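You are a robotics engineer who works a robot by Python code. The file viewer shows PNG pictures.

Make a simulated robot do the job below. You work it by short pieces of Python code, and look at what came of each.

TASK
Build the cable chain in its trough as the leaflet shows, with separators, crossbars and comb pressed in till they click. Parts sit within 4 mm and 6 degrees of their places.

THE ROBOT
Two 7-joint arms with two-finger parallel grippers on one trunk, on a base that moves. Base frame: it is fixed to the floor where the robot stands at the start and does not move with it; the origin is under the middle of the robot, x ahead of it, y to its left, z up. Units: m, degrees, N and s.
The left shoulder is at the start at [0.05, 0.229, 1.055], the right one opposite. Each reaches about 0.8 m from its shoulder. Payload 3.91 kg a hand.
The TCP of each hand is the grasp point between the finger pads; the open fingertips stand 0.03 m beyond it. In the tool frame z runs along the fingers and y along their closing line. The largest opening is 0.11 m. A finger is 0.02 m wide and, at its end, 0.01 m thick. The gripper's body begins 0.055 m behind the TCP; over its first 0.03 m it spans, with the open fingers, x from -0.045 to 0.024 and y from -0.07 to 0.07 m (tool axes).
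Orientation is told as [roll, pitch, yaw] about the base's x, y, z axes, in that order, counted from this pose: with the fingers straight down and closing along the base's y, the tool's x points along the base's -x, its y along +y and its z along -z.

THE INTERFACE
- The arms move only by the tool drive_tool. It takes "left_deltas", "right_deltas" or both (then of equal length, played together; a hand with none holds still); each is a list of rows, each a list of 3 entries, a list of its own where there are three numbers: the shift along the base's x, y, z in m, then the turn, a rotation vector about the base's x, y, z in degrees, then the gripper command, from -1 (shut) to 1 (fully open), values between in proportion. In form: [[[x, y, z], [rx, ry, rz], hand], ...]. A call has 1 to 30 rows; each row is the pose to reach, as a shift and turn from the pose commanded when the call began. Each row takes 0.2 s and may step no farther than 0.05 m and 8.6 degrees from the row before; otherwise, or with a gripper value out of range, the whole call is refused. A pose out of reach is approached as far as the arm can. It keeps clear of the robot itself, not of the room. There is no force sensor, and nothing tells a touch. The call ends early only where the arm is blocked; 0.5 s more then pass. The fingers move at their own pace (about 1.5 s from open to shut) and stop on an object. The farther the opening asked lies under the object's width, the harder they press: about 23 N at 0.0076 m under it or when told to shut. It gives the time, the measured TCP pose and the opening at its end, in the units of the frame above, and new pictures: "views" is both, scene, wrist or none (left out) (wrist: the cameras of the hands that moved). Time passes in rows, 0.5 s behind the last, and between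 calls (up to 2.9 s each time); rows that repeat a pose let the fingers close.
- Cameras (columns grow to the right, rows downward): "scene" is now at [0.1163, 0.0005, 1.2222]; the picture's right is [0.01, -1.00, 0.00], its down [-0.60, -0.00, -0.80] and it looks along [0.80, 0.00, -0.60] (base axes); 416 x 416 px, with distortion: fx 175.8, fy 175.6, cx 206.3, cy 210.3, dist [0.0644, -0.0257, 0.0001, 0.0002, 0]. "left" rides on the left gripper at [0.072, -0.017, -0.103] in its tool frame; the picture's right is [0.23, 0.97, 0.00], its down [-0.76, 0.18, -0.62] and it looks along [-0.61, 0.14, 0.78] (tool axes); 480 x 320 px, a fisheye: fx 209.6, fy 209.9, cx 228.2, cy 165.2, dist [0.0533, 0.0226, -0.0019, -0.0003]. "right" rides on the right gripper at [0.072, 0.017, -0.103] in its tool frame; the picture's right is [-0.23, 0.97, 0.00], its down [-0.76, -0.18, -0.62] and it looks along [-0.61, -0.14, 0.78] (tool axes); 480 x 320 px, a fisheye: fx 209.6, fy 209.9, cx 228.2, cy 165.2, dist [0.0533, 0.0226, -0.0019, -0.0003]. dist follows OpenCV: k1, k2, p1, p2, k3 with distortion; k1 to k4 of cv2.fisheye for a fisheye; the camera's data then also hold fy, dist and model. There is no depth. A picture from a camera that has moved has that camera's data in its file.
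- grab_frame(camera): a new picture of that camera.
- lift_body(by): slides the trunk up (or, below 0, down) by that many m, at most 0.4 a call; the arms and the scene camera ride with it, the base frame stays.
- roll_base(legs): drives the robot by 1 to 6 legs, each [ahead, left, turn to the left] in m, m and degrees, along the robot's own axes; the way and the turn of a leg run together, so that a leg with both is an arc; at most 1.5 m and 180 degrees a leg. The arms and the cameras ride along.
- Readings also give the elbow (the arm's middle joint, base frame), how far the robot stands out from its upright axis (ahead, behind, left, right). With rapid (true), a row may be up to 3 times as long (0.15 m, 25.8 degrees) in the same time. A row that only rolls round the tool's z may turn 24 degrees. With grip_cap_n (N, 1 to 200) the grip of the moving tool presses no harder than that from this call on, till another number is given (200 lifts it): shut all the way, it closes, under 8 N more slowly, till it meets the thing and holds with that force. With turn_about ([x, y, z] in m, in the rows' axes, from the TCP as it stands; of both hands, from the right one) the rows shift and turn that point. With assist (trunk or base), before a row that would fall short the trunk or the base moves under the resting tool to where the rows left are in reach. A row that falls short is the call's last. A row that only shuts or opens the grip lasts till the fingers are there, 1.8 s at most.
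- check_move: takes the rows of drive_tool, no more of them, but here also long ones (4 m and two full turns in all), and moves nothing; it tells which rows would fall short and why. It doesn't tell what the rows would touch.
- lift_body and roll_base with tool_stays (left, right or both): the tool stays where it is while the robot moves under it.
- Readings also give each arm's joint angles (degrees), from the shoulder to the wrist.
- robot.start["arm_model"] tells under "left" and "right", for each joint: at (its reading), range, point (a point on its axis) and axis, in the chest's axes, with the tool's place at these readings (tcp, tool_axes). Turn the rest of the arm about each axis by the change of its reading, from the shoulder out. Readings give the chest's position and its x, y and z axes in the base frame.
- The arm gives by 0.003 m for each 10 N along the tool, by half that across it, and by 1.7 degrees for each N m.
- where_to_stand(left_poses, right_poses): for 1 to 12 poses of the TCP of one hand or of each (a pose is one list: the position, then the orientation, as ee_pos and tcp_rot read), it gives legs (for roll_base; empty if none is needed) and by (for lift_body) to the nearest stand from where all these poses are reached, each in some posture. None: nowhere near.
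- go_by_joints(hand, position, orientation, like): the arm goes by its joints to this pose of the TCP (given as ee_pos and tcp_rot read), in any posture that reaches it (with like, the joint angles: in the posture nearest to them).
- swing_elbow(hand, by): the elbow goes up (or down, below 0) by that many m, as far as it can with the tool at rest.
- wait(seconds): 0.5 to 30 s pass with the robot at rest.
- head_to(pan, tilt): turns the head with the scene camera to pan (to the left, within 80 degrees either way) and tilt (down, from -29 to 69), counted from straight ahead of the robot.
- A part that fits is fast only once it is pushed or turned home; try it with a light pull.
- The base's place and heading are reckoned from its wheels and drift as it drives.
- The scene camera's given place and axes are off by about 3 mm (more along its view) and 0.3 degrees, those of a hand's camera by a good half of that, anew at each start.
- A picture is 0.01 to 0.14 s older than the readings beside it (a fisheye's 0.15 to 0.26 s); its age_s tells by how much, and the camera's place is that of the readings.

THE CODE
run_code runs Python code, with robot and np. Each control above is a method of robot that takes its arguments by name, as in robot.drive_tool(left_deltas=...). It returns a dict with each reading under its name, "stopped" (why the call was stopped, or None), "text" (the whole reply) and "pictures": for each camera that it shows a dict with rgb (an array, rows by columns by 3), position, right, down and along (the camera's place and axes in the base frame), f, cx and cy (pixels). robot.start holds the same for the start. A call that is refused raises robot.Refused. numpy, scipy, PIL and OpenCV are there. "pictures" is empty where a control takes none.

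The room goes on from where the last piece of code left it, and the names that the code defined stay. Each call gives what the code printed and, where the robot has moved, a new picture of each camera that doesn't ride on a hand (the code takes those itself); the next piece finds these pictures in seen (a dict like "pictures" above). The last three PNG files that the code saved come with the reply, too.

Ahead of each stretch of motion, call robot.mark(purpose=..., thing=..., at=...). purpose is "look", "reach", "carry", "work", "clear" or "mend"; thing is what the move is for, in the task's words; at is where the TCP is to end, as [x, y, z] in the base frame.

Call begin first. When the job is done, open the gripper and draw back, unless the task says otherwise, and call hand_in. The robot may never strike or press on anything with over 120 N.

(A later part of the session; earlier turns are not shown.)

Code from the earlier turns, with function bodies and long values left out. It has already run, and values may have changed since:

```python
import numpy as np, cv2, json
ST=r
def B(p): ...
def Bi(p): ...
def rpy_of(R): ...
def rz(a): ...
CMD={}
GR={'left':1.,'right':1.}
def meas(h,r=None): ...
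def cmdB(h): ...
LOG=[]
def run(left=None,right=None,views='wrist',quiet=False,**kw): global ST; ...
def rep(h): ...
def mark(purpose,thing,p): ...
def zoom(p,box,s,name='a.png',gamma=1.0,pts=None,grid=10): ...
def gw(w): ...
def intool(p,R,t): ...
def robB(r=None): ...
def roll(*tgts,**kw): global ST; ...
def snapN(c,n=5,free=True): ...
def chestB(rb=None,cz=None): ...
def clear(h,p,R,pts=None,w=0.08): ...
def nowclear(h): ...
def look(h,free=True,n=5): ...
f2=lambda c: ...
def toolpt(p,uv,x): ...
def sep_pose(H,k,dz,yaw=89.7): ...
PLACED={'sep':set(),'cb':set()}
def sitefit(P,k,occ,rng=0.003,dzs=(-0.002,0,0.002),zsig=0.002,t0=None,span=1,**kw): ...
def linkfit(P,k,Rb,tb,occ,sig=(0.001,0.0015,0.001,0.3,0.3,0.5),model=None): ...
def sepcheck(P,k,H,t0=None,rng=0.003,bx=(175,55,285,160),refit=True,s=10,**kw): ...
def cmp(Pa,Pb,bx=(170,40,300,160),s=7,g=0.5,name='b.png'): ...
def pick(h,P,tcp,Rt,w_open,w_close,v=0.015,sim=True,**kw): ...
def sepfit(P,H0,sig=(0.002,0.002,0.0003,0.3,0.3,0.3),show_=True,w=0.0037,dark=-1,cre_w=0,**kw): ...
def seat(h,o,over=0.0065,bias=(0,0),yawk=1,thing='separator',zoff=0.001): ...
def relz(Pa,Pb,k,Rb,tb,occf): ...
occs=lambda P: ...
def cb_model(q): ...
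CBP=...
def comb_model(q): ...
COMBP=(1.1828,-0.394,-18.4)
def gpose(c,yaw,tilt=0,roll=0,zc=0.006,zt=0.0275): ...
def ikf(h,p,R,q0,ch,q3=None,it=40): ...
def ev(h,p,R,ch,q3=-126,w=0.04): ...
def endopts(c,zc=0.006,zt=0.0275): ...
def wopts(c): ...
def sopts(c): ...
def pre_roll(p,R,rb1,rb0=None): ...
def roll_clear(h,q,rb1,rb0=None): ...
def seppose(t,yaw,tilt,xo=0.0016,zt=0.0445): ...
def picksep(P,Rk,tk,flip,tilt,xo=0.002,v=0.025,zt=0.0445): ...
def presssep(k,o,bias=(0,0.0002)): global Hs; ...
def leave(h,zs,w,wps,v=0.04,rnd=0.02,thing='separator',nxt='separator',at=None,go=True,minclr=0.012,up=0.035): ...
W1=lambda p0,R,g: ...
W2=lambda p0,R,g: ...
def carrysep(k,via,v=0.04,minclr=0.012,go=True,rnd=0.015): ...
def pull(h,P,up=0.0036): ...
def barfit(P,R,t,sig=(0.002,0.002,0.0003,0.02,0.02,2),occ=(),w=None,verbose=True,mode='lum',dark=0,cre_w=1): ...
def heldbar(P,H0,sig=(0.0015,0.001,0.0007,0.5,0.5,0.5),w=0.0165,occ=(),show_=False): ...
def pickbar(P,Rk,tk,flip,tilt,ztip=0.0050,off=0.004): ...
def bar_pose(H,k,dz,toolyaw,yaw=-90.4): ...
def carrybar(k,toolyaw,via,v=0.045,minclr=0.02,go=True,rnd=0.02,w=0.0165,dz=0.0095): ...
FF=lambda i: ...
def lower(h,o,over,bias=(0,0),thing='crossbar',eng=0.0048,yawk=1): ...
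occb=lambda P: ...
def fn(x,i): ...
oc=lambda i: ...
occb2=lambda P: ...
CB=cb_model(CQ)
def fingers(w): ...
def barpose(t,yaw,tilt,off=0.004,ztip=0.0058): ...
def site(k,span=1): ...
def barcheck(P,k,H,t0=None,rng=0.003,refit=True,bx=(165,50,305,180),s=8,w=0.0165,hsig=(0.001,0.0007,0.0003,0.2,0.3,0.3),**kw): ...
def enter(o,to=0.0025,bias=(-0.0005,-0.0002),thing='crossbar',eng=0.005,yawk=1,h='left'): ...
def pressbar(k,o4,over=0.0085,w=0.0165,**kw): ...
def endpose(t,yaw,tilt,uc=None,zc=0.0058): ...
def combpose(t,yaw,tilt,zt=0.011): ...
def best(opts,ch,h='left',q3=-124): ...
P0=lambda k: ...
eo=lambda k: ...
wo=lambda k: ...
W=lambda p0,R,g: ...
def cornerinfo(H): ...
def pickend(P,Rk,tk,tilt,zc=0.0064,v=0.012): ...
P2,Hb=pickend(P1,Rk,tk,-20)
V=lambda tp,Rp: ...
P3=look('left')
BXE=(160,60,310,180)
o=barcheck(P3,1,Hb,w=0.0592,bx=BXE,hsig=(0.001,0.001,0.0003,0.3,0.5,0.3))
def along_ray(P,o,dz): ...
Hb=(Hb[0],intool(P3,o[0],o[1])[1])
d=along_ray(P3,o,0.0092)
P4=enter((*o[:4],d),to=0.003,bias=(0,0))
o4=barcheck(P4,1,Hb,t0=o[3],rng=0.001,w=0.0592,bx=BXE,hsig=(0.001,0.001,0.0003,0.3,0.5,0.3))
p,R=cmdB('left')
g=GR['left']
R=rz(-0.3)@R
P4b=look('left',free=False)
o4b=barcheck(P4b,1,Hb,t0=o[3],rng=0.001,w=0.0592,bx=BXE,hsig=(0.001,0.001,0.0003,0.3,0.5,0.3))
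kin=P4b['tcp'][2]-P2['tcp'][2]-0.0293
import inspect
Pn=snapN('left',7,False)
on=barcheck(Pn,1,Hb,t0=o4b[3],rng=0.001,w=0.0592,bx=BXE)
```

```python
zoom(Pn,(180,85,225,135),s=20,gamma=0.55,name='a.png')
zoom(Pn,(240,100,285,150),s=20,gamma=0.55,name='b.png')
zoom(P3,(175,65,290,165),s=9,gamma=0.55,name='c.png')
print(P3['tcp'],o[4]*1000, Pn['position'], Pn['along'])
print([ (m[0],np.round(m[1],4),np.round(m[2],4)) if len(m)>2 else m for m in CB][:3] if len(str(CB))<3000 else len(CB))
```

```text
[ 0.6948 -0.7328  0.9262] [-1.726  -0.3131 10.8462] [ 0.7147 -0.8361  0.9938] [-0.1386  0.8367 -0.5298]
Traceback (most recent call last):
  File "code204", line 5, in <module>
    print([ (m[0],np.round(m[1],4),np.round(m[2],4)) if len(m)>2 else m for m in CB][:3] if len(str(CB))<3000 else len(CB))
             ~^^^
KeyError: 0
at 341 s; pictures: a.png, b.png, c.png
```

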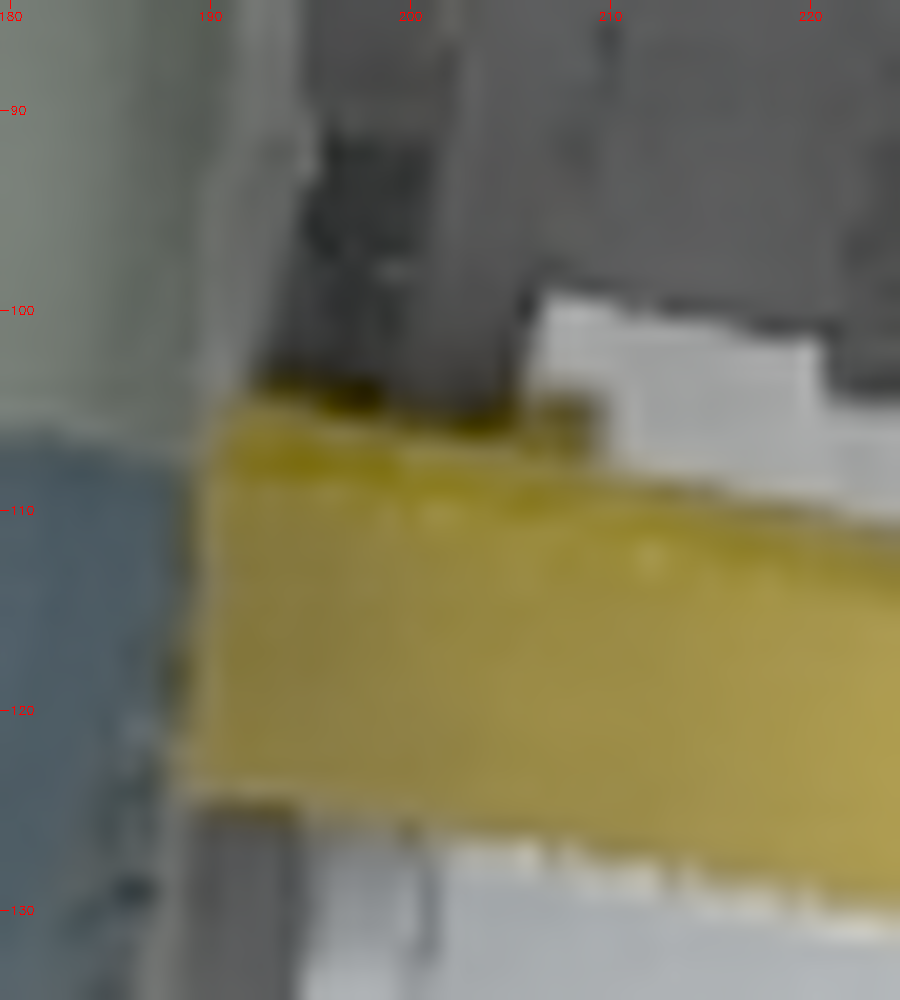

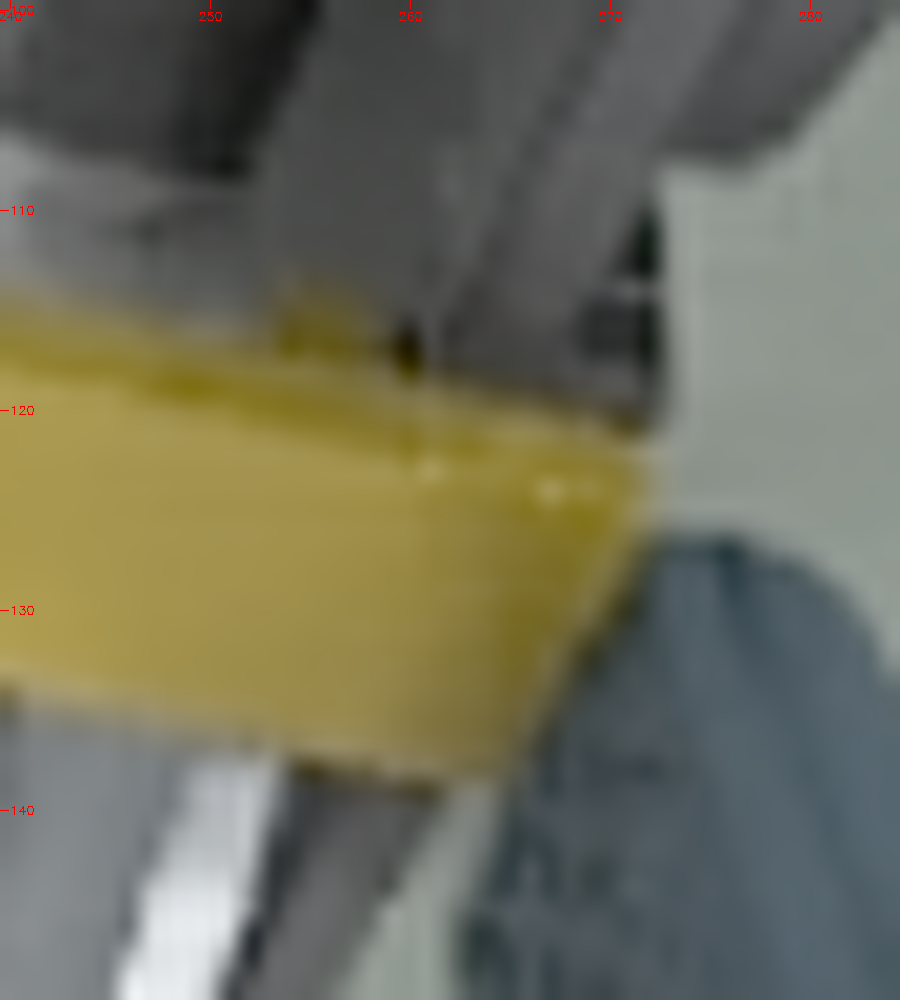

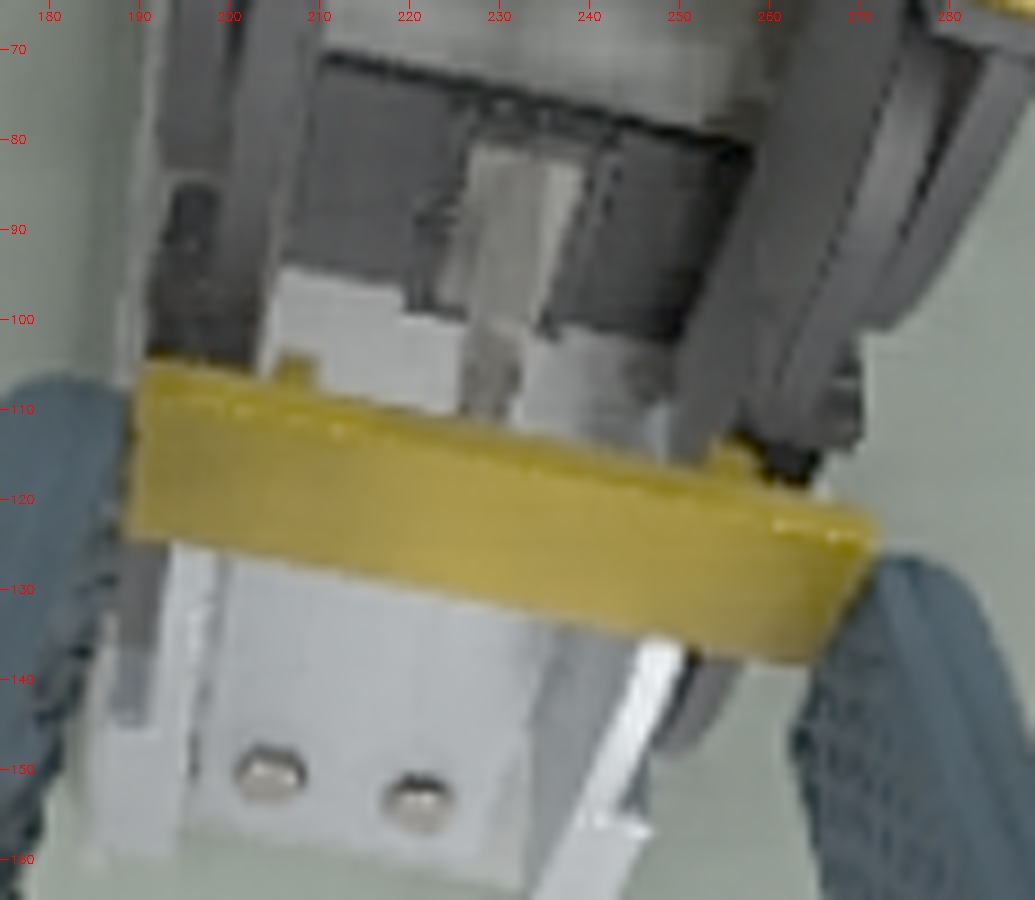

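```python
p,R=cmdB('left'); g=GR['left']; R2=rz(-0.6)@R
sw=(rz(-0.6)-np.eye(3))@(on[1]-meas('left')[0]); print(sw)
mark('work','crossbar',[0.698,-0.7315,0.9176])
run(left=[(np.array([0.6975,-0.7322,0.9199]),R2,g),(np.array([0.6975,-0.7316,0.9199]),R2,g),(np.array([0.6975,-0.7310,0.9196]),R2,g)],views='none')
P4c=look('left',free=False); rep('left'); print(P4c['tcp'],cmdB('left')[0])
o4c=barcheck(P4c,1,Hb,t0=o4b[3],rng=0.001,w=0.0592,bx=BXE)
```

```text
[0.0001 0.     0.    ]
left t 341.8 pos [ 0.6979 -0.7303  0.9192] rpy [  0.1 -19.8  89.4] err mm [ 0.4  0.7 -0.4] rot err [-0.2  0.1  0.4] w 0.0568 q [86.0, 51.4, -117.1, 132.5, -97.7, 82.8, 48.2] elb [ 0.906 -0.61   1.205]
left t 342.3 pos [ 0.6979 -0.7303  0.9193] rpy [  0.  -19.8  89.4] err mm [ 0.4  0.7 -0.3] rot err [-0.2  0.   0.4] w 0.0568 q [86.0, 51.4, -117.1, 132.5, -97.8, 82.9, 48.2] elb [ 0.907 -0.61   1.21 ]
[ 0.6978 -0.7306  0.9194] [ 0.6975 -0.731   0.9196]
bar [ 0.6979 -0.7238  0.8788] [-0.1  0.1 89.3] [(360, 376, 0.24, 0.88)] | by colour alone [ 0.698  -0.7236  0.8788] [-0.1  0.3 89.4]
in tool mm [ 7.33  0.05 40.55] rot [ 0.02 -0.12 -0.06]
site [ 0.6975 -0.7253  0.8509] [  0.02  -0.03 -90.71] [(1577, 1810, 0.34, 0.7)]
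fit (used, of, median px, good share) [(1384, 1549, 0.29, 0.73)]
link [ 0.698  -0.7255  0.8509] [  0.57  -0.16 -90.49] 
bar [ 0.6979 -0.7238  0.8788] [-0.1  0.1 89.3] tcp [ 0.6978 -0.7306  0.9194] bar-seat mm [0.17 1.63 2.87]
at 342 s; pictures: scene, a.png
```

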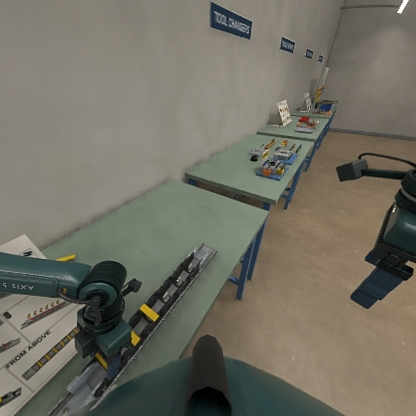

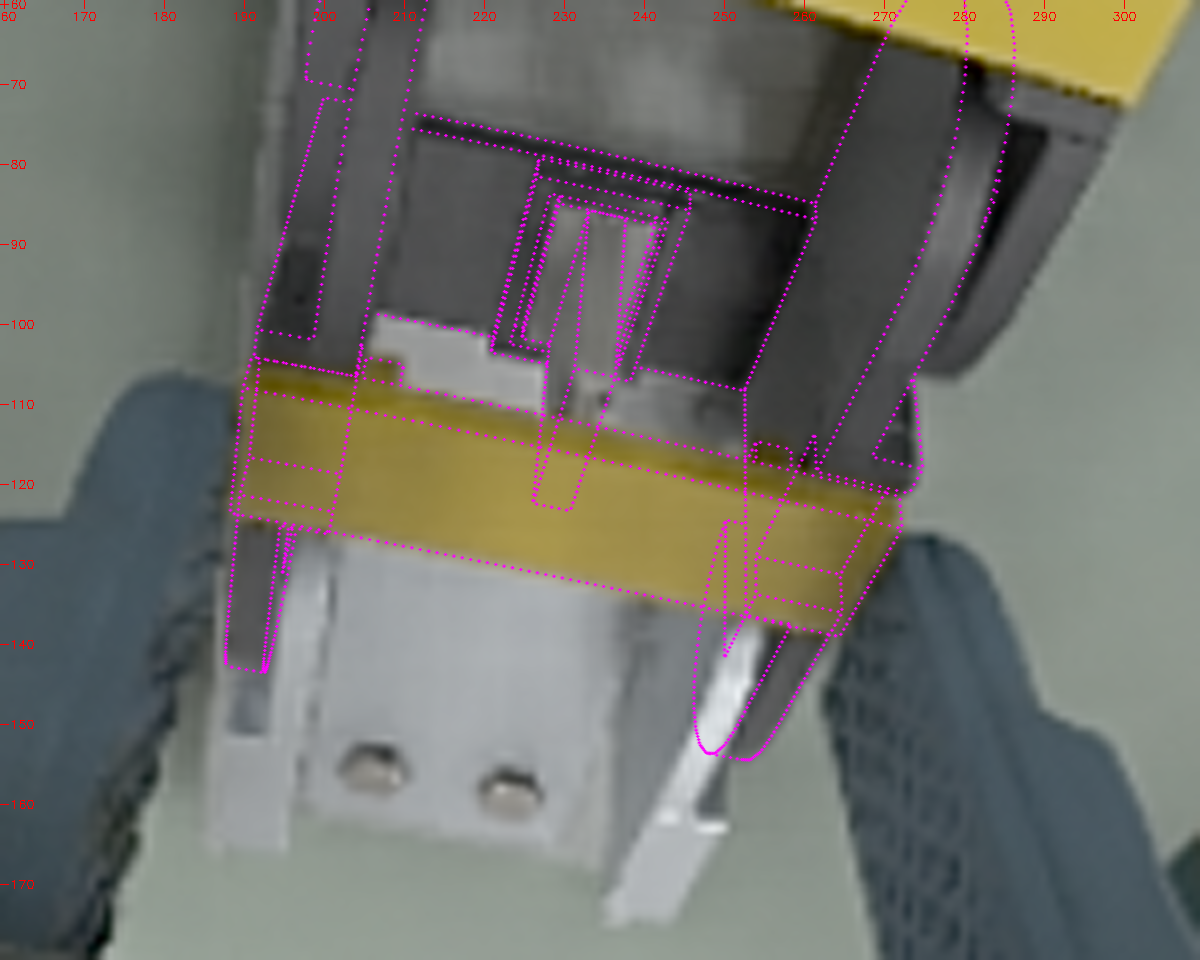

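```python
mark('work','crossbar',[0.698,-0.731,0.9176])
P5,o5,P7=pressbar(1,o4c,over=0.0075,w=0.0592,bx=BXE)
if P7 is not None: rep('left')
```

```text
left t 343.7 pos [ 0.6965 -0.7317  0.9168] rpy [ -0.1 -20.1  89.4] err mm [-1.  -0.7  7.1] rot err [ 0.1 -0.1  0.3] w 0.0568 q [85.5, 50.9, -117.1, 131.8, -97.8, 82.8, 48.0] elb [ 0.906 -0.611  1.206]
force 24
bar [ 0.6969 -0.7246  0.8767] [-0.1 -0.2 89.3] [(337, 375, 0.22, 0.81)] | by colour alone [ 0.697  -0.724   0.8764] [-0.3 -0.1 89.3]
in tool mm [ 7.52  0.05 40.12] rot [ 0.01 -0.13 -0.04]
site [ 0.697  -0.7253  0.8512] [  0.02  -0.04 -90.65] [(1615, 1847, 0.35, 0.68)]
fit (used, of, median px, good share) [(1371, 1556, 0.31, 0.69)]
link [ 0.6975 -0.7255  0.851 ] [  0.56  -0.1  -90.47] 
bar [ 0.6969 -0.7246  0.8767] [-0.1 -0.2 89.3] tcp [ 0.6968 -0.7313  0.917 ] bar-seat mm [-0.28  0.82  0.67]
left t 344.6 pos [ 0.6971 -0.7289  0.922 ] rpy [ -0.2 -19.8  89.3] err mm [-0.4  2.1  1. ] rot err [-0.2 -0.2  0.2] w 0.0568 q [86.0, 51.4, -116.7, 132.7, -97.5, 83.2, 48.3] elb [ 0.907 -0.61   1.209]
tool rose 4.9 | moved against the tool (mm): [(1, array([ 0.1, -0.1,  0.2])), (0, array([ 0.1,  1.6, -3.8])), (2, array([ 0. , -0.2, -0.8]))]
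left t 345.1 pos [ 0.6972 -0.7289  0.9221] rpy [ -0.1 -19.8  89.3] err mm [-0.3  2.1  1.1] rot err [-0.2 -0.1  0.2] w 0.0568 q [86.0, 51.4, -116.7, 132.6, -97.5, 83.2, 48.3] elb [ 0.907 -0.61   1.209]
at 345 s; pictures: scene, a.png, b.png
```

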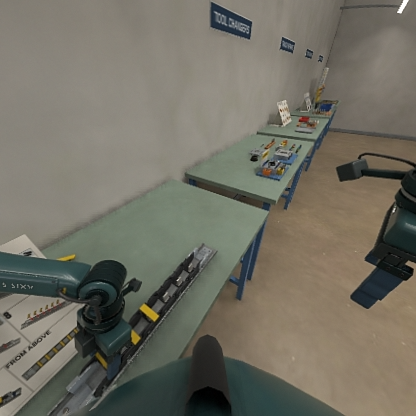

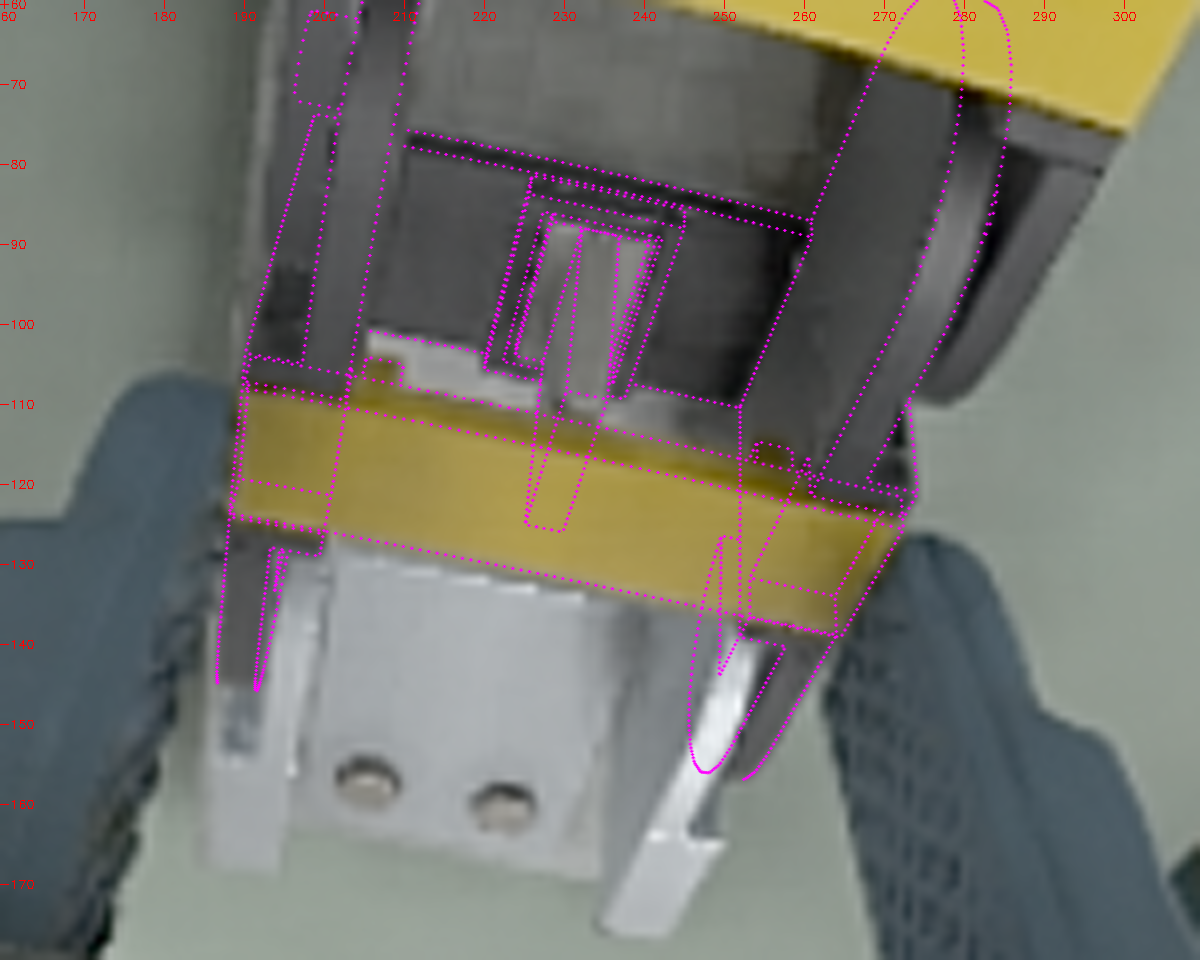

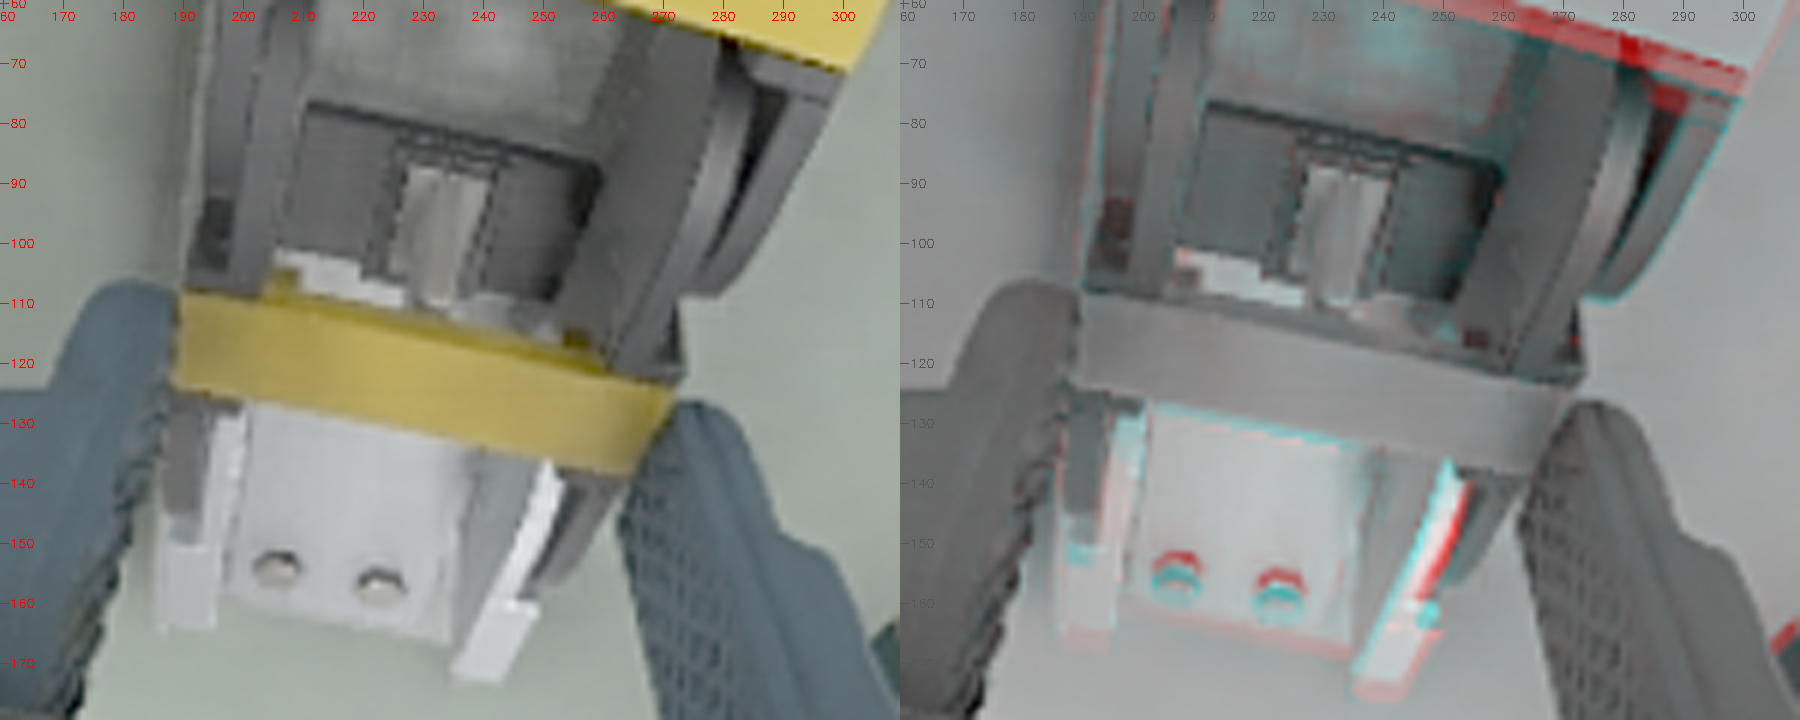

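```python
PLACED['cb'].add(1)
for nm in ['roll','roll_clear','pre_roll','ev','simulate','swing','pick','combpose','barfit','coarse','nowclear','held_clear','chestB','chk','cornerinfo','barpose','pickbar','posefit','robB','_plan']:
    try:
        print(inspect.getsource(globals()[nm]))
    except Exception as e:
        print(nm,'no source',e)
print(CBP,COMBP)
```

```text
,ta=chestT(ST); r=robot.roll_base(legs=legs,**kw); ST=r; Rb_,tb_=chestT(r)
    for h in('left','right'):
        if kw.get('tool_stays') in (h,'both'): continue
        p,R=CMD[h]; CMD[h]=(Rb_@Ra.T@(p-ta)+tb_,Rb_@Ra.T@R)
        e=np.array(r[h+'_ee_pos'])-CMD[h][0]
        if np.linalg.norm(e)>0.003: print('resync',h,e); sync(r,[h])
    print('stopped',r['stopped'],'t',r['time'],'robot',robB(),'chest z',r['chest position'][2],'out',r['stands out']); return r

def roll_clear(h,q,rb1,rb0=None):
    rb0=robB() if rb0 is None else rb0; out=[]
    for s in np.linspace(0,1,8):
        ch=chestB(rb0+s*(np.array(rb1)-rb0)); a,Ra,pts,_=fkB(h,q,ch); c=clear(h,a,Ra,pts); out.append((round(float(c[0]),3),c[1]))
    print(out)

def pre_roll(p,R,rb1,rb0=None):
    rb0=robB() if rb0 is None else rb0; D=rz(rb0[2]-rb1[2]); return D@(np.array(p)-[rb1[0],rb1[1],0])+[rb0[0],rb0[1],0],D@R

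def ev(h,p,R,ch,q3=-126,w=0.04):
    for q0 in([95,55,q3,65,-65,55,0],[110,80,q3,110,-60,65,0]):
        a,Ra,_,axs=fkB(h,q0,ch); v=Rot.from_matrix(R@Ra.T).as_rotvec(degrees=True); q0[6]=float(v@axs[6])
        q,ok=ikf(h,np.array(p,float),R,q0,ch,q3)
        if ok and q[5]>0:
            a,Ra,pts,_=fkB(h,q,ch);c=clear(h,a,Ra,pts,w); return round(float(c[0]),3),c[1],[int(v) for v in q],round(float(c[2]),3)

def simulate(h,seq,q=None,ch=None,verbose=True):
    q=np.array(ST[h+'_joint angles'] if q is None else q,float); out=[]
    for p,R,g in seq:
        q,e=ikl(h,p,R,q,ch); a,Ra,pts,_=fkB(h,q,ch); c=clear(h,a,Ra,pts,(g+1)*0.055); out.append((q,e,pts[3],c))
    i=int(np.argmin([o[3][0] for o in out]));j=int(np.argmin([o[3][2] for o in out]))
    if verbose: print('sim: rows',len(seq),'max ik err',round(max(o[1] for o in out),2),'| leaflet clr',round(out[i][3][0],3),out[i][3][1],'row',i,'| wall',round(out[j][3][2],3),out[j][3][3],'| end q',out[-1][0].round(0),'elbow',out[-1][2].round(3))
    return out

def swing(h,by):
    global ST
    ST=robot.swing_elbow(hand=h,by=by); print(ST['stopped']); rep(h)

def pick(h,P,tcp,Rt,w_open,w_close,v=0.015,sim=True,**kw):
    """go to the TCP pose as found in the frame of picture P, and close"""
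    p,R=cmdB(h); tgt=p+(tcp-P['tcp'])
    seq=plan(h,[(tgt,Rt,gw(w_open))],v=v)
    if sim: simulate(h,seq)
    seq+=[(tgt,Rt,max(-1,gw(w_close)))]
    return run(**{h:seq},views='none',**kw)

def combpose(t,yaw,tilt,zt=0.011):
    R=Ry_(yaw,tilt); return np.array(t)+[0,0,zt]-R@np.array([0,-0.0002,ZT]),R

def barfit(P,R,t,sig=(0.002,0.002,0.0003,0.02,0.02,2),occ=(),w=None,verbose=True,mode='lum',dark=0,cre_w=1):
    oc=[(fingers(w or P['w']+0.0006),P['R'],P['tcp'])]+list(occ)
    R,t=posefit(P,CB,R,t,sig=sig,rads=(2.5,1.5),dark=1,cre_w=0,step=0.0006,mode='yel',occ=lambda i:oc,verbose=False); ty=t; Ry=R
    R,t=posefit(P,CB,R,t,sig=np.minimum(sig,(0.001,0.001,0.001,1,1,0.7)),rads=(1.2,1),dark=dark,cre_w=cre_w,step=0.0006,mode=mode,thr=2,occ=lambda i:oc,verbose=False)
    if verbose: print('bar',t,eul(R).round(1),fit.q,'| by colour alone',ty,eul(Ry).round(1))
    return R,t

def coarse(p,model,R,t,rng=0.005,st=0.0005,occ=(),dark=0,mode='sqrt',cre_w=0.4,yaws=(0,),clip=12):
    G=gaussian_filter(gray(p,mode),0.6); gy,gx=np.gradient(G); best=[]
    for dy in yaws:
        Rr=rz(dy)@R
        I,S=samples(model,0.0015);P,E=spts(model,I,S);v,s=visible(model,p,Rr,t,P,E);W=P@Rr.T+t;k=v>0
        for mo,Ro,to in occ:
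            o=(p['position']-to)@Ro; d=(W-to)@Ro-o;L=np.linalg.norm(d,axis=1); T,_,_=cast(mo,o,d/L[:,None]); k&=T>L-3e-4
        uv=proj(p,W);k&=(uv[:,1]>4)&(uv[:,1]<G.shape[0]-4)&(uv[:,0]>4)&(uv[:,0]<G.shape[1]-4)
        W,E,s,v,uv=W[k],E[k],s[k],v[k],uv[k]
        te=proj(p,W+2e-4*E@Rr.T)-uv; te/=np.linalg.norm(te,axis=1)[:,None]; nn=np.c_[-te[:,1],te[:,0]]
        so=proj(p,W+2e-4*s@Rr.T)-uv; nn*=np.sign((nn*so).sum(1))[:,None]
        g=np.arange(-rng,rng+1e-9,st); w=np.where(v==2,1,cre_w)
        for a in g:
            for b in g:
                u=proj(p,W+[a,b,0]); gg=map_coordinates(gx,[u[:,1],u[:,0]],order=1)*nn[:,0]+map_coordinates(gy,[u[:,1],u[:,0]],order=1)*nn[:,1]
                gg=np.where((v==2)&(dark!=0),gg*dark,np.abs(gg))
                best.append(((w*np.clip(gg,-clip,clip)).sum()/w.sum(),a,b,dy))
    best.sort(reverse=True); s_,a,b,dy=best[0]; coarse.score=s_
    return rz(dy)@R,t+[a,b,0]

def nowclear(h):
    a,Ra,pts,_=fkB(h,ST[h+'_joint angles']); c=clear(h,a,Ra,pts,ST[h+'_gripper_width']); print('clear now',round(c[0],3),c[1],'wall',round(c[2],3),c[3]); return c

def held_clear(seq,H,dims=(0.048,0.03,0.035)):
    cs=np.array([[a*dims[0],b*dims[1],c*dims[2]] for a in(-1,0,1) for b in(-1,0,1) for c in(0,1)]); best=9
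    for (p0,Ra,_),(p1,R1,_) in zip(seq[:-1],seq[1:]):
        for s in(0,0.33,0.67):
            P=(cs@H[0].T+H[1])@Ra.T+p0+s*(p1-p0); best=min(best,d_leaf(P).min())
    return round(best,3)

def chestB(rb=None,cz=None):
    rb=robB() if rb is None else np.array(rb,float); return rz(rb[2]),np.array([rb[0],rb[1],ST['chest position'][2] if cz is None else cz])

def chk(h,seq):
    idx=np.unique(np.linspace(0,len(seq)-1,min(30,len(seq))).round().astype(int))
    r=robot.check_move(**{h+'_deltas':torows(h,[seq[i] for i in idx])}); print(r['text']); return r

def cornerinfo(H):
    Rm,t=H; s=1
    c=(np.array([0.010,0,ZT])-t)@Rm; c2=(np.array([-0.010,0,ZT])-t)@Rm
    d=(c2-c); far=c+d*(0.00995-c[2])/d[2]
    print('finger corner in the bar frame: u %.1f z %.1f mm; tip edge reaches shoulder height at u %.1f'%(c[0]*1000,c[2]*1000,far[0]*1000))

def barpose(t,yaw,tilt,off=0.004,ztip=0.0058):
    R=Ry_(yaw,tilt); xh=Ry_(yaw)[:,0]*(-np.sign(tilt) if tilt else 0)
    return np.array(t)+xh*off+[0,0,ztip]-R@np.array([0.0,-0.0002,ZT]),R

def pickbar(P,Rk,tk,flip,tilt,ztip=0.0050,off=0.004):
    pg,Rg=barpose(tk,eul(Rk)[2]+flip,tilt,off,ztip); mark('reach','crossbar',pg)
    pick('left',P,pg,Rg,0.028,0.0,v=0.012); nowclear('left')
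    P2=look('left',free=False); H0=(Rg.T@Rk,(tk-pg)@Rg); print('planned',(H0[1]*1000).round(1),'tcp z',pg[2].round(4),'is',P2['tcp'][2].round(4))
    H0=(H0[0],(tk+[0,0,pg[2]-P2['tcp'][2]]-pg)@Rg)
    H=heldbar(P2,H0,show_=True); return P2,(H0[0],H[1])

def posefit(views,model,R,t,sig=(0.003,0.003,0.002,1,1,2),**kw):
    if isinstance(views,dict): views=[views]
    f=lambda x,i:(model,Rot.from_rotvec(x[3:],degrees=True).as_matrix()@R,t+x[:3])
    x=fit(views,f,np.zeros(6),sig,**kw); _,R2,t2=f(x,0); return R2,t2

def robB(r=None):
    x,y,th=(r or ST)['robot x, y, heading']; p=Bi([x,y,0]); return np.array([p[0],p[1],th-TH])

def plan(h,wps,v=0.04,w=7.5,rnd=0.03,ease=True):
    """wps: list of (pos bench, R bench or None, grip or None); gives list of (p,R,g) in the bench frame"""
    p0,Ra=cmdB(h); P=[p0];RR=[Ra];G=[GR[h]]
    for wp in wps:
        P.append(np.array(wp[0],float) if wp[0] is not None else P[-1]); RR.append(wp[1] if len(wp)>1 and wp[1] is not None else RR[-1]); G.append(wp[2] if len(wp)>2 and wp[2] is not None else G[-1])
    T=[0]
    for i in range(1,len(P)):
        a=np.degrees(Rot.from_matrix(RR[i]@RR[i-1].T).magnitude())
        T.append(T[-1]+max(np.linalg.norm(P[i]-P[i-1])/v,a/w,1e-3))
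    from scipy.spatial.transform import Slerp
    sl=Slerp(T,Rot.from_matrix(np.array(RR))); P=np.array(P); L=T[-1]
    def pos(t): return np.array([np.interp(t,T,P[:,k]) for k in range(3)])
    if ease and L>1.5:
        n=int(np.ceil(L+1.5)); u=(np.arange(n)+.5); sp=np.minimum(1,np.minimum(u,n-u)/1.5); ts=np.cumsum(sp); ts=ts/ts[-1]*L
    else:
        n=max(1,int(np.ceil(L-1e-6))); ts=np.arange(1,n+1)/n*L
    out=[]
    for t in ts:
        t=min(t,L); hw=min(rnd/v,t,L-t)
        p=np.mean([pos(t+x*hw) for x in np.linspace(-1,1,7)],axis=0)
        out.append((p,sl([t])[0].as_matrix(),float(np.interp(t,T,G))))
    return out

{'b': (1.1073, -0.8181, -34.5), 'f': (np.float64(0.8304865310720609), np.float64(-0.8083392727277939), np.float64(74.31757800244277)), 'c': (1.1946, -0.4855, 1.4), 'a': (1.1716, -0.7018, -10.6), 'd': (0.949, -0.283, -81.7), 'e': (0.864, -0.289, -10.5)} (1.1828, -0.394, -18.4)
at 345 s; pictures: none, as the robot has not moved
```

```python
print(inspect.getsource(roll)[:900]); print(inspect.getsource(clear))
def tab(rb,cz=None,tilts=(-15,),q3s=(-120,-126)):
    ch=chestB(rb,cz); print('stand',np.round(rb,3))
    for nm in 'abc':
        x,y,yw=CBP[nm]
        for tl in tilts:
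          for q3 in q3s:
            pg,Rg=endpose([x,y,0.847],yw,tl,zc=0.0064); print(nm,tl,q3,ev('left',pg,Rg,ch,q3,0.068))
    for q3 in q3s:
        pg,Rg=combpose([COMBP[0],COMBP[1],0.847],COMBP[2],-12,zt=0.013); print('comb',q3,ev('left',pg,Rg,ch,q3,0.05))
tab(robB()); tab((0.388,-0.675,-59))
```

```text
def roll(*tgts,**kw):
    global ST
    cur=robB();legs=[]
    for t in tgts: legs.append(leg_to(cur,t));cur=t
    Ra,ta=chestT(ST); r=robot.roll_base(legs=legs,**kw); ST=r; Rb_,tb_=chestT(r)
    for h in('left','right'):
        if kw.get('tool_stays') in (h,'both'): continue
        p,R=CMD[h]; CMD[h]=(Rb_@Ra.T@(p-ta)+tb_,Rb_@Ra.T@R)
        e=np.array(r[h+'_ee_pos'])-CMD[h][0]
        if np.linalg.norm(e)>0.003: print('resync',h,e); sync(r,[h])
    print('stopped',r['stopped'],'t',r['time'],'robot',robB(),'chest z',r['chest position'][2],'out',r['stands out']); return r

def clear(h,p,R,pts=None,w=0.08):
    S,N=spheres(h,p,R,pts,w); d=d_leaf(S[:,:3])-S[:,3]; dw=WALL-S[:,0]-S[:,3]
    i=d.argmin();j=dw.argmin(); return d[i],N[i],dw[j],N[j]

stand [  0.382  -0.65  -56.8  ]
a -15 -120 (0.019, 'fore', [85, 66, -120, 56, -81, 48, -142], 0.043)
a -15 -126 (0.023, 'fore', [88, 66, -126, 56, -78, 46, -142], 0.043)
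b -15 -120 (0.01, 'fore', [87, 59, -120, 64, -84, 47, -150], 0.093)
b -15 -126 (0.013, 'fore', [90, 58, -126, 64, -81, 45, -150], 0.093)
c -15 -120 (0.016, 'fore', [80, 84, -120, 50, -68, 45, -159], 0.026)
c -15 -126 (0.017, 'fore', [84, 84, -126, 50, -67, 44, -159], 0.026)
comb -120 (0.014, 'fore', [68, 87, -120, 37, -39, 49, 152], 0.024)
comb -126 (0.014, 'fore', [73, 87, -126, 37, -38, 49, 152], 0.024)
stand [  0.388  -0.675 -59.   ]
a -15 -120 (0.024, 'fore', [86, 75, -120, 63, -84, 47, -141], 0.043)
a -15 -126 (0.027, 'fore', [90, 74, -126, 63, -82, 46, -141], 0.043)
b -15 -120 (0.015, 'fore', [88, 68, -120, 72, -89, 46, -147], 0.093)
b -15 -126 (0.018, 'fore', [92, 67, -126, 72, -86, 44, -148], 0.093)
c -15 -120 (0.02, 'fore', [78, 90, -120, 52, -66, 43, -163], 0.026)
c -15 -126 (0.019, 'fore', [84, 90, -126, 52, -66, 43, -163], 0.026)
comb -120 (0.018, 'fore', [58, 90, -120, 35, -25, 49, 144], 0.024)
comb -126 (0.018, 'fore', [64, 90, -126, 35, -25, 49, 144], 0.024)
at 345 s; pictures: none, as the robot has not moved
```

```python
ch=chestB()
Hx=(endpose([0,0,0],0,-15,zc=0.0064)[1].T, -endpose([0,0,0],0,-15,zc=0.0064)[0]@endpose([0,0,0],0,-15,zc=0.0064)[1]); print(Hx[1])
for k in (4,5,6):
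    for ty in(90,-90):
        tp,Rp=bar_pose(Hx,k,0,ty); print(k,ty,tp,ev('left',tp,Rp,ch,-122,0.06))
for ty in (90,-90):
    pg,Rg=combpose([0.6945,-1.111,0.854],ty,-12,zt=0.013); print('comb',ty,pg,ev('left',pg,Rg,ch,-122,0.05))
for cz in(1.235,1.26,1.29):
    print(cz); tab(robB(),cz,q3s=(-126,))
print(robot.start['arm_model']['left'].keys() if isinstance(robot.start['arm_model']['left'],dict) else '')
print([j['range'] for j in robot.start['arm_model']['left']['joints']] if 'joints' in robot.start['arm_model']['left'] else '')
print(ST['text'])
```

```text
[ 0.0052 -0.0002  0.0409]
4 90 [ 0.6951 -0.911   0.9174] (0.089, 'elbow', [95, 23, -122, 99, -79, 71, 36], 0.325)
4 -90 [ 0.6955 -0.9     0.9174] (0.057, 'elbow', [93, 40, -122, 122, -118, 55, -121], 0.282)
5 90 [ 0.6948 -0.971   0.9174] (0.107, 'elbow', [94, 14, -122, 83, -72, 73, 28], 0.358)
5 -90 [ 0.6952 -0.96    0.9174] (0.075, 'elbow', [95, 30, -122, 110, -110, 51, -125], 0.303)
6 90 [ 0.6945 -1.031   0.9174] (0.135, 'elbow', [92, 4, -122, 64, -67, 76, 19], 0.399)
6 -90 [ 0.6949 -1.02    0.9174] (0.092, 'elbow', [95, 21, -122, 96, -100, 48, -133], 0.33)
comb 90 [ 0.6943 -1.1179  0.8993] None
comb -90 [ 0.6947 -1.1041  0.8993] (0.121, 'elbow', [90, 6, -122, 68, -82, 50, -151], 0.389)
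1.235
stand [  0.382  -0.65  -56.8  ]
a -15 -126 (0.024, 'fore', [88, 65, -126, 56, -77, 46, -143], 0.043)
b -15 -126 (0.013, 'fore', [90, 57, -126, 64, -81, 44, -150], 0.093)
c -15 -126 (0.019, 'fore', [84, 84, -126, 50, -66, 44, -160], 0.026)
comb -126 (0.015, 'fore', [72, 86, -126, 36, -36, 49, 151], 0.024)
1.26
stand [  0.382  -0.65  -56.8  ]
a -15 -126 (0.031, 'fore', [83, 63, -126, 52, -74, 43, -144], 0.043)
b -15 -126 (0.018, 'fore', [86, 55, -126, 61, -79, 41, -151], 0.093)
c -15 -126 (0.028, 'fore', [76, 80, -126, 46, -57, 40, -164], 0.026)
comb -126 (0.021, 'fore', [61, 81, -126, 31, -22, 48, 145], 0.024)
1.29
stand [  0.382  -0.65  -56.8  ]
a -15 -126 (0.036, 'fore', [77, 59, -126, 47, -68, 39, -148], 0.043)
b -15 -126 (0.021, 'fore', [81, 52, -126, 56, -75, 38, -154], 0.093)
c -15 -126 (0.035, 'fore', [67, 75, -126, 39, -45, 37, -170], 0.026)
comb -126 (0.015, 'fore', [46, 73, -126, 19, -4, 50, 139], 0.024)
dict_keys(['at', 'range', 'point', 'axis', 'slides', 'tcp', 'tool_axes'])

time: 345.1
left_ee_pos: [0.8556, -0.5341, 0.9221]
left_tcp_rot: [-0.1, -19.8, 103.6]
left_gripper_width: 0.0568
left_joint angles: [86.0, 51.4, -116.7, 132.6, -97.5, 83.2, 48.3]
left_elbow: [1.0293, -0.3675, 1.2093]
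right_ee_pos: [0.5691, -0.891, 1.1812]
right_tcp_rot: [0.1, -0.1, -177.5]
right_gripper_width: 0.08
right_joint angles: [144.4, 66.4, -114.3, 137.0, -57.0, 93.7, 22.2]
right_elbow: [0.2897, -1.0012, 1.3441]
trunk travel left (down, up): [-0.455, 0.048]
robot x, y, heading: [0.5304, -0.5358, -42.5]
stands out: [0.366, 0.295, 0.528, 0.569]
chest position: [0.5318, -0.5332, 1.2328]
chest axes: [[0.7379, -0.6749, 0.0], [0.6749, 0.7379, 0.0001], [0.0, -0.0001, 1.0]]
head pan, tilt: [0.3, 37.0]
at 345 s; pictures: none, as the robot has not moved
```

```python
for r in LOG[-60:]:
    p=Bi(r['left_ee_pos']); print(r['time'],'cz',r['chest position'][2],r['trunk travel left (down, up)'],'tcp',p.round(3),[int(v) for v in r['left_joint angles']])
print(robot.start['arm_model']['left']['range'], robot.start['arm_model']['left']['slides'])
```

```text
198.9 cz 1.2326 [-0.454, 0.049] tcp [ 0.695 -0.967  0.901] [92, 17, -120, 102, -85, 70, 37]
200.1 cz 1.2328 [-0.454, 0.049] tcp [ 0.695 -0.967  0.899] [92, 17, -120, 101, -85, 70, 37]
204.1 cz 1.2331 [-0.454, 0.049] tcp [ 0.714 -0.886  0.975] [104, 42, -121, 131, -96, 66, -53]
213.0 cz 1.2335 [-0.453, 0.05] tcp [ 0.749 -0.547  0.89 ] [93, 40, -126, 124, -109, 60, -53]
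216.9 cz 1.2336 [-0.453, 0.05] tcp [ 0.697 -0.725  0.905] [87, 8, -112, 99, -97, 68, 32]
218.8 cz 1.2345 [-0.453, 0.05] tcp [ 0.698 -0.725  0.898] [86, 8, -112, 98, -97, 67, 32]
220.2 cz 1.2332 [-0.453, 0.05] tcp [ 0.698 -0.724  0.9  ] [86, 8, -112, 98, -97, 67, 32]
221.5 cz 1.2334 [-0.453, 0.05] tcp [ 0.696 -0.725  0.899] [86, 8, -112, 98, -97, 67, 32]
225.1 cz 1.236 [-0.453, 0.05] tcp [ 0.805 -0.291  0.922] [96, 109, -122, 122, -88, 63, -76]
227.5 cz 1.2359 [-0.453, 0.05] tcp [ 0.809 -0.297  0.888] [94, 104, -127, 119, -89, 54, -73]
232.2 cz 1.2319 [-0.453, 0.05] tcp [ 0.697 -0.893  0.905] [78, -8, -103, 68, -103, 57, 21]
234.0 cz 1.2328 [-0.453, 0.05] tcp [ 0.696 -0.891  0.897] [77, -8, -104, 68, -104, 57, 21]
235.4 cz 1.2323 [-0.453, 0.05] tcp [ 0.696 -0.892  0.898] [77, -8, -103, 68, -104, 57, 21]
236.6 cz 1.2324 [-0.453, 0.05] tcp [ 0.695 -0.891  0.9  ] [77, -8, -103, 68, -104, 57, 22]
237.7 cz 1.2325 [-0.453, 0.05] tcp [ 0.694 -0.89   0.896] [77, -8, -104, 68, -104, 57, 22]
243.0 cz 1.2327 [-0.453, 0.05] tcp [ 1.069 -0.273  0.926] [90, 67, -115, 63, -78, 68, -107]
245.1 cz 1.2327 [-0.453, 0.05] tcp [ 1.069 -0.269  0.891] [84, 65, -115, 60, -75, 63, -103]
250.4 cz 1.2369 [-0.453, 0.05] tcp [ 0.695 -0.784  0.904] [83, 0, -108, 84, -95, 71, 26]
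252.3 cz 1.236 [-0.453, 0.05] tcp [ 0.696 -0.782  0.9  ] [82, 0, -108, 84, -95, 70, 25]
253.7 cz 1.2366 [-0.453, 0.05] tcp [ 0.698 -0.781  0.9  ] [82, 0, -108, 84, -95, 70, 25]
254.9 cz 1.2367 [-0.453, 0.05] tcp [ 0.699 -0.782  0.899] [82, 0, -108, 84, -95, 70, 25]
260.5 cz 1.2313 [-0.453, 0.05] tcp [ 1.086 -0.359  0.925] [86, 68, -108, 75, -85, 49, 0]
262.6 cz 1.2313 [-0.453, 0.05] tcp [ 1.089 -0.358  0.888] [81, 66, -108, 71, -84, 45, -1]
268.3 cz 1.2336 [-0.453, 0.05] tcp [ 0.695 -0.832  0.904] [81, 2, -107, 86, -107, 55, 31]
270.2 cz 1.2328 [-0.453, 0.05] tcp [ 0.697 -0.831  0.897] [80, 2, -108, 85, -108, 54, 31]
271.9 cz 1.2356 [-0.453, 0.05] tcp [ 0.697 -0.83   0.9  ] [81, 1, -108, 85, -107, 54, 31]
273.0 cz 1.2357 [-0.453, 0.05] tcp [ 0.698 -0.832  0.896] [81, 1, -109, 85, -107, 54, 30]
277.6 cz 1.2365 [-0.453, 0.05] tcp [ 0.959 -0.281  0.911] [95, 77, -122, 85, -77, 71, 41]
279.9 cz 1.2365 [-0.453, 0.05] tcp [ 0.956 -0.283  0.882] [90, 75, -123, 83, -76, 66, 40]
285.2 cz 1.2351 [-0.453, 0.05] tcp [ 0.705 -0.847  0.921] [82, -8, -104, 59, -77, 72, 96]
286.7 cz 1.2344 [-0.453, 0.05] tcp [ 0.705 -0.844  0.916] [81, -8, -105, 59, -77, 72, 95]
288.4 cz 1.2344 [-0.453, 0.05] tcp [ 0.706 -0.844  0.917] [81, -8, -105, 60, -78, 71, 96]
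290.0 cz 1.2343 [-0.453, 0.05] tcp [ 0.707 -0.842  0.916] [81, -8, -105, 60, -78, 71, 96]
291.2 cz 1.2346 [-0.453, 0.05] tcp [ 0.705 -0.844  0.916] [81, -8, -105, 60, -78, 71, 96]
292.8 cz 1.2348 [-0.453, 0.05] tcp [ 0.704 -0.846  0.913] [81, -8, -105, 58, -77, 72, 95]
294.4 cz 1.2344 [-0.453, 0.05] tcp [ 0.706 -0.846  0.916] [81, -8, -105, 59, -78, 72, 95]
295.2 cz 1.2344 [-0.453, 0.05] tcp [ 0.705 -0.845  0.917] [81, -8, -105, 60, -78, 72, 96]
297.1 cz 1.2345 [-0.453, 0.05] tcp [ 0.703 -0.845  0.914] [81, -8, -105, 60, -78, 71, 96]
298.8 cz 1.2349 [-0.453, 0.05] tcp [ 0.704 -0.845  0.914] [81, -8, -105, 59, -78, 71, 95]
300.4 cz 1.2351 [-0.453, 0.05] tcp [ 0.705 -0.844  0.914] [81, -8, -105, 60, -78, 71, 96]
301.5 cz 1.2353 [-0.453, 0.05] tcp [ 0.706 -0.844  0.914] [81, -8, -105, 60, -78, 71, 96]
303.7 cz 1.2343 [-0.453, 0.05] tcp [ 0.699 -0.845  0.917] [82, -8, -105, 61, -79, 71, 98]
305.6 cz 1.2352 [-0.453, 0.05] tcp [ 0.702 -0.844  0.919] [82, -8, -105, 61, -78, 71, 97]
306.7 cz 1.2353 [-0.453, 0.05] tcp [ 0.702 -0.845  0.918] [81, -8, -105, 60, -78, 72, 96]
311.1 cz 1.235 [-0.453, 0.05] tcp [ 0.869 -0.278  0.914] [99, 102, -123, 112, -90, 61, 118]
313.2 cz 1.235 [-0.453, 0.05] tcp [ 0.864 -0.28   0.886] [96, 99, -127, 111, -91, 55, 118]
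317.8 cz 1.235 [-0.453, 0.05] tcp [ 0.707 -0.786  0.923] [82, 3, -104, 79, -82, 71, 103]
319.4 cz 1.235 [-0.453, 0.05] tcp [ 0.706 -0.786  0.918] [82, 3, -104, 79, -83, 70, 103]
321.0 cz 1.2355 [-0.453, 0.05] tcp [ 0.705 -0.784  0.915] [81, 3, -104, 79, -83, 70, 103]
322.4 cz 1.2354 [-0.453, 0.05] tcp [ 0.705 -0.783  0.919] [82, 4, -104, 80, -83, 70, 104]
323.6 cz 1.2355 [-0.453, 0.05] tcp [ 0.705 -0.784  0.915] [81, 3, -104, 79, -83, 70, 103]
326.8 cz 1.2347 [-0.453, 0.05] tcp [ 0.744 -0.619  0.983] [92, 26, -104, 110, -83, 86, 40]
331.8 cz 1.2388 [-0.455, 0.048] tcp [ 0.828 -0.814  0.915] [87, 49, -114, 105, -95, 85, 8]
334.8 cz 1.2388 [-0.455, 0.048] tcp [ 0.829 -0.811  0.889] [84, 48, -115, 102, -97, 82, 7]
337.6 cz 1.2321 [-0.455, 0.048] tcp [ 0.695 -0.731  0.926] [86, 50, -116, 133, -96, 83, 49]
339.2 cz 1.2322 [-0.455, 0.048] tcp [ 0.699 -0.733  0.922] [86, 50, -116, 131, -96, 83, 48]
340.4 cz 1.2321 [-0.455, 0.048] tcp [ 0.699 -0.732  0.922] [86, 51, -116, 132, -97, 83, 48]
341.8 cz 1.232 [-0.455, 0.048] tcp [ 0.698 -0.73   0.919] [86, 51, -117, 132, -97, 82, 48]
343.2 cz 1.2322 [-0.455, 0.048] tcp [ 0.696 -0.732  0.917] [85, 50, -117, 131, -97, 82, 48]
344.6 cz 1.2327 [-0.455, 0.048] tcp [ 0.697 -0.729  0.922] [86, 51, -116, 132, -97, 83, 48]
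[[-66.0, 170.0], [-23.0, 147.0], [-147.0, 147.0], [2.0, 144.0], [-164.0, 164.0], [-115.0, 115.0], [-172.0, 172.0]] [False, False, False, False, False, False, False]
at 345 s; pictures: none, as the robot has not moved
```

```python
p,R=cmdB('left'); p0=np.r_[p[:2],0.9176]
mark('clear','crossbar',p0+[0,0,0.025])
run(left=[(p0,R,GR['left']),(p0,R,gw(0.068))],views='none')
ST=robot.lift_body(by=0.025); print(ST['stopped'],ST['chest position'],ST['trunk travel left (down, up)'])
for h in('left','right'): CMD[h]=(CMD[h][0]+[0,0,0.025],CMD[h][1])
P=look('left'); rep('left'); rep('right'); nowclear('left')
zoom(P,(140,20,330,180),s=6,gamma=0.7)
```

```text
left t 345.8 pos [ 0.6987 -0.7293  0.919 ] rpy [  0.  -19.7  88.8] err mm [1.2 1.7 1.4] rot err [-0.3  0.  -0.2] w 0.0678 q [85.6, 51.5, -117.0, 132.3, -98.2, 82.9, 47.6] elb [ 0.906 -0.607  1.208]
the arm was blocked (the scanner: something stands in the trunk's way); the commanded pose is now the measured one [0.5296, -0.5326, 1.2408] [-0.462, 0.041]
left t 347.2 pos [ 0.6972 -0.7307  0.9244] rpy [  0.  -19.7  88.8] err mm [ -0.4   0.3 -13.4] rot err [-0.3  0.  -0.2] w 0.0678 q [86.2, 51.1, -117.9, 132.2, -98.2, 82.3, 47.7] elb [ 0.908 -0.61   1.217]
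right t 347.2 pos [ 0.3326 -1.0042  1.1875] rpy [  0.1  -0.1 168.2] err mm [  0.8   0.6 -17. ] rot err [0. 0. 0.] w 0.08 q [144.6, 66.4, -114.8, 137.2, -57.3, 93.3, 22.1] elb [ 0.036 -1.04   1.349]
clear now 0.034 elbow wall 0.268 elbow
at 347 s; pictures: scene, a.png
```

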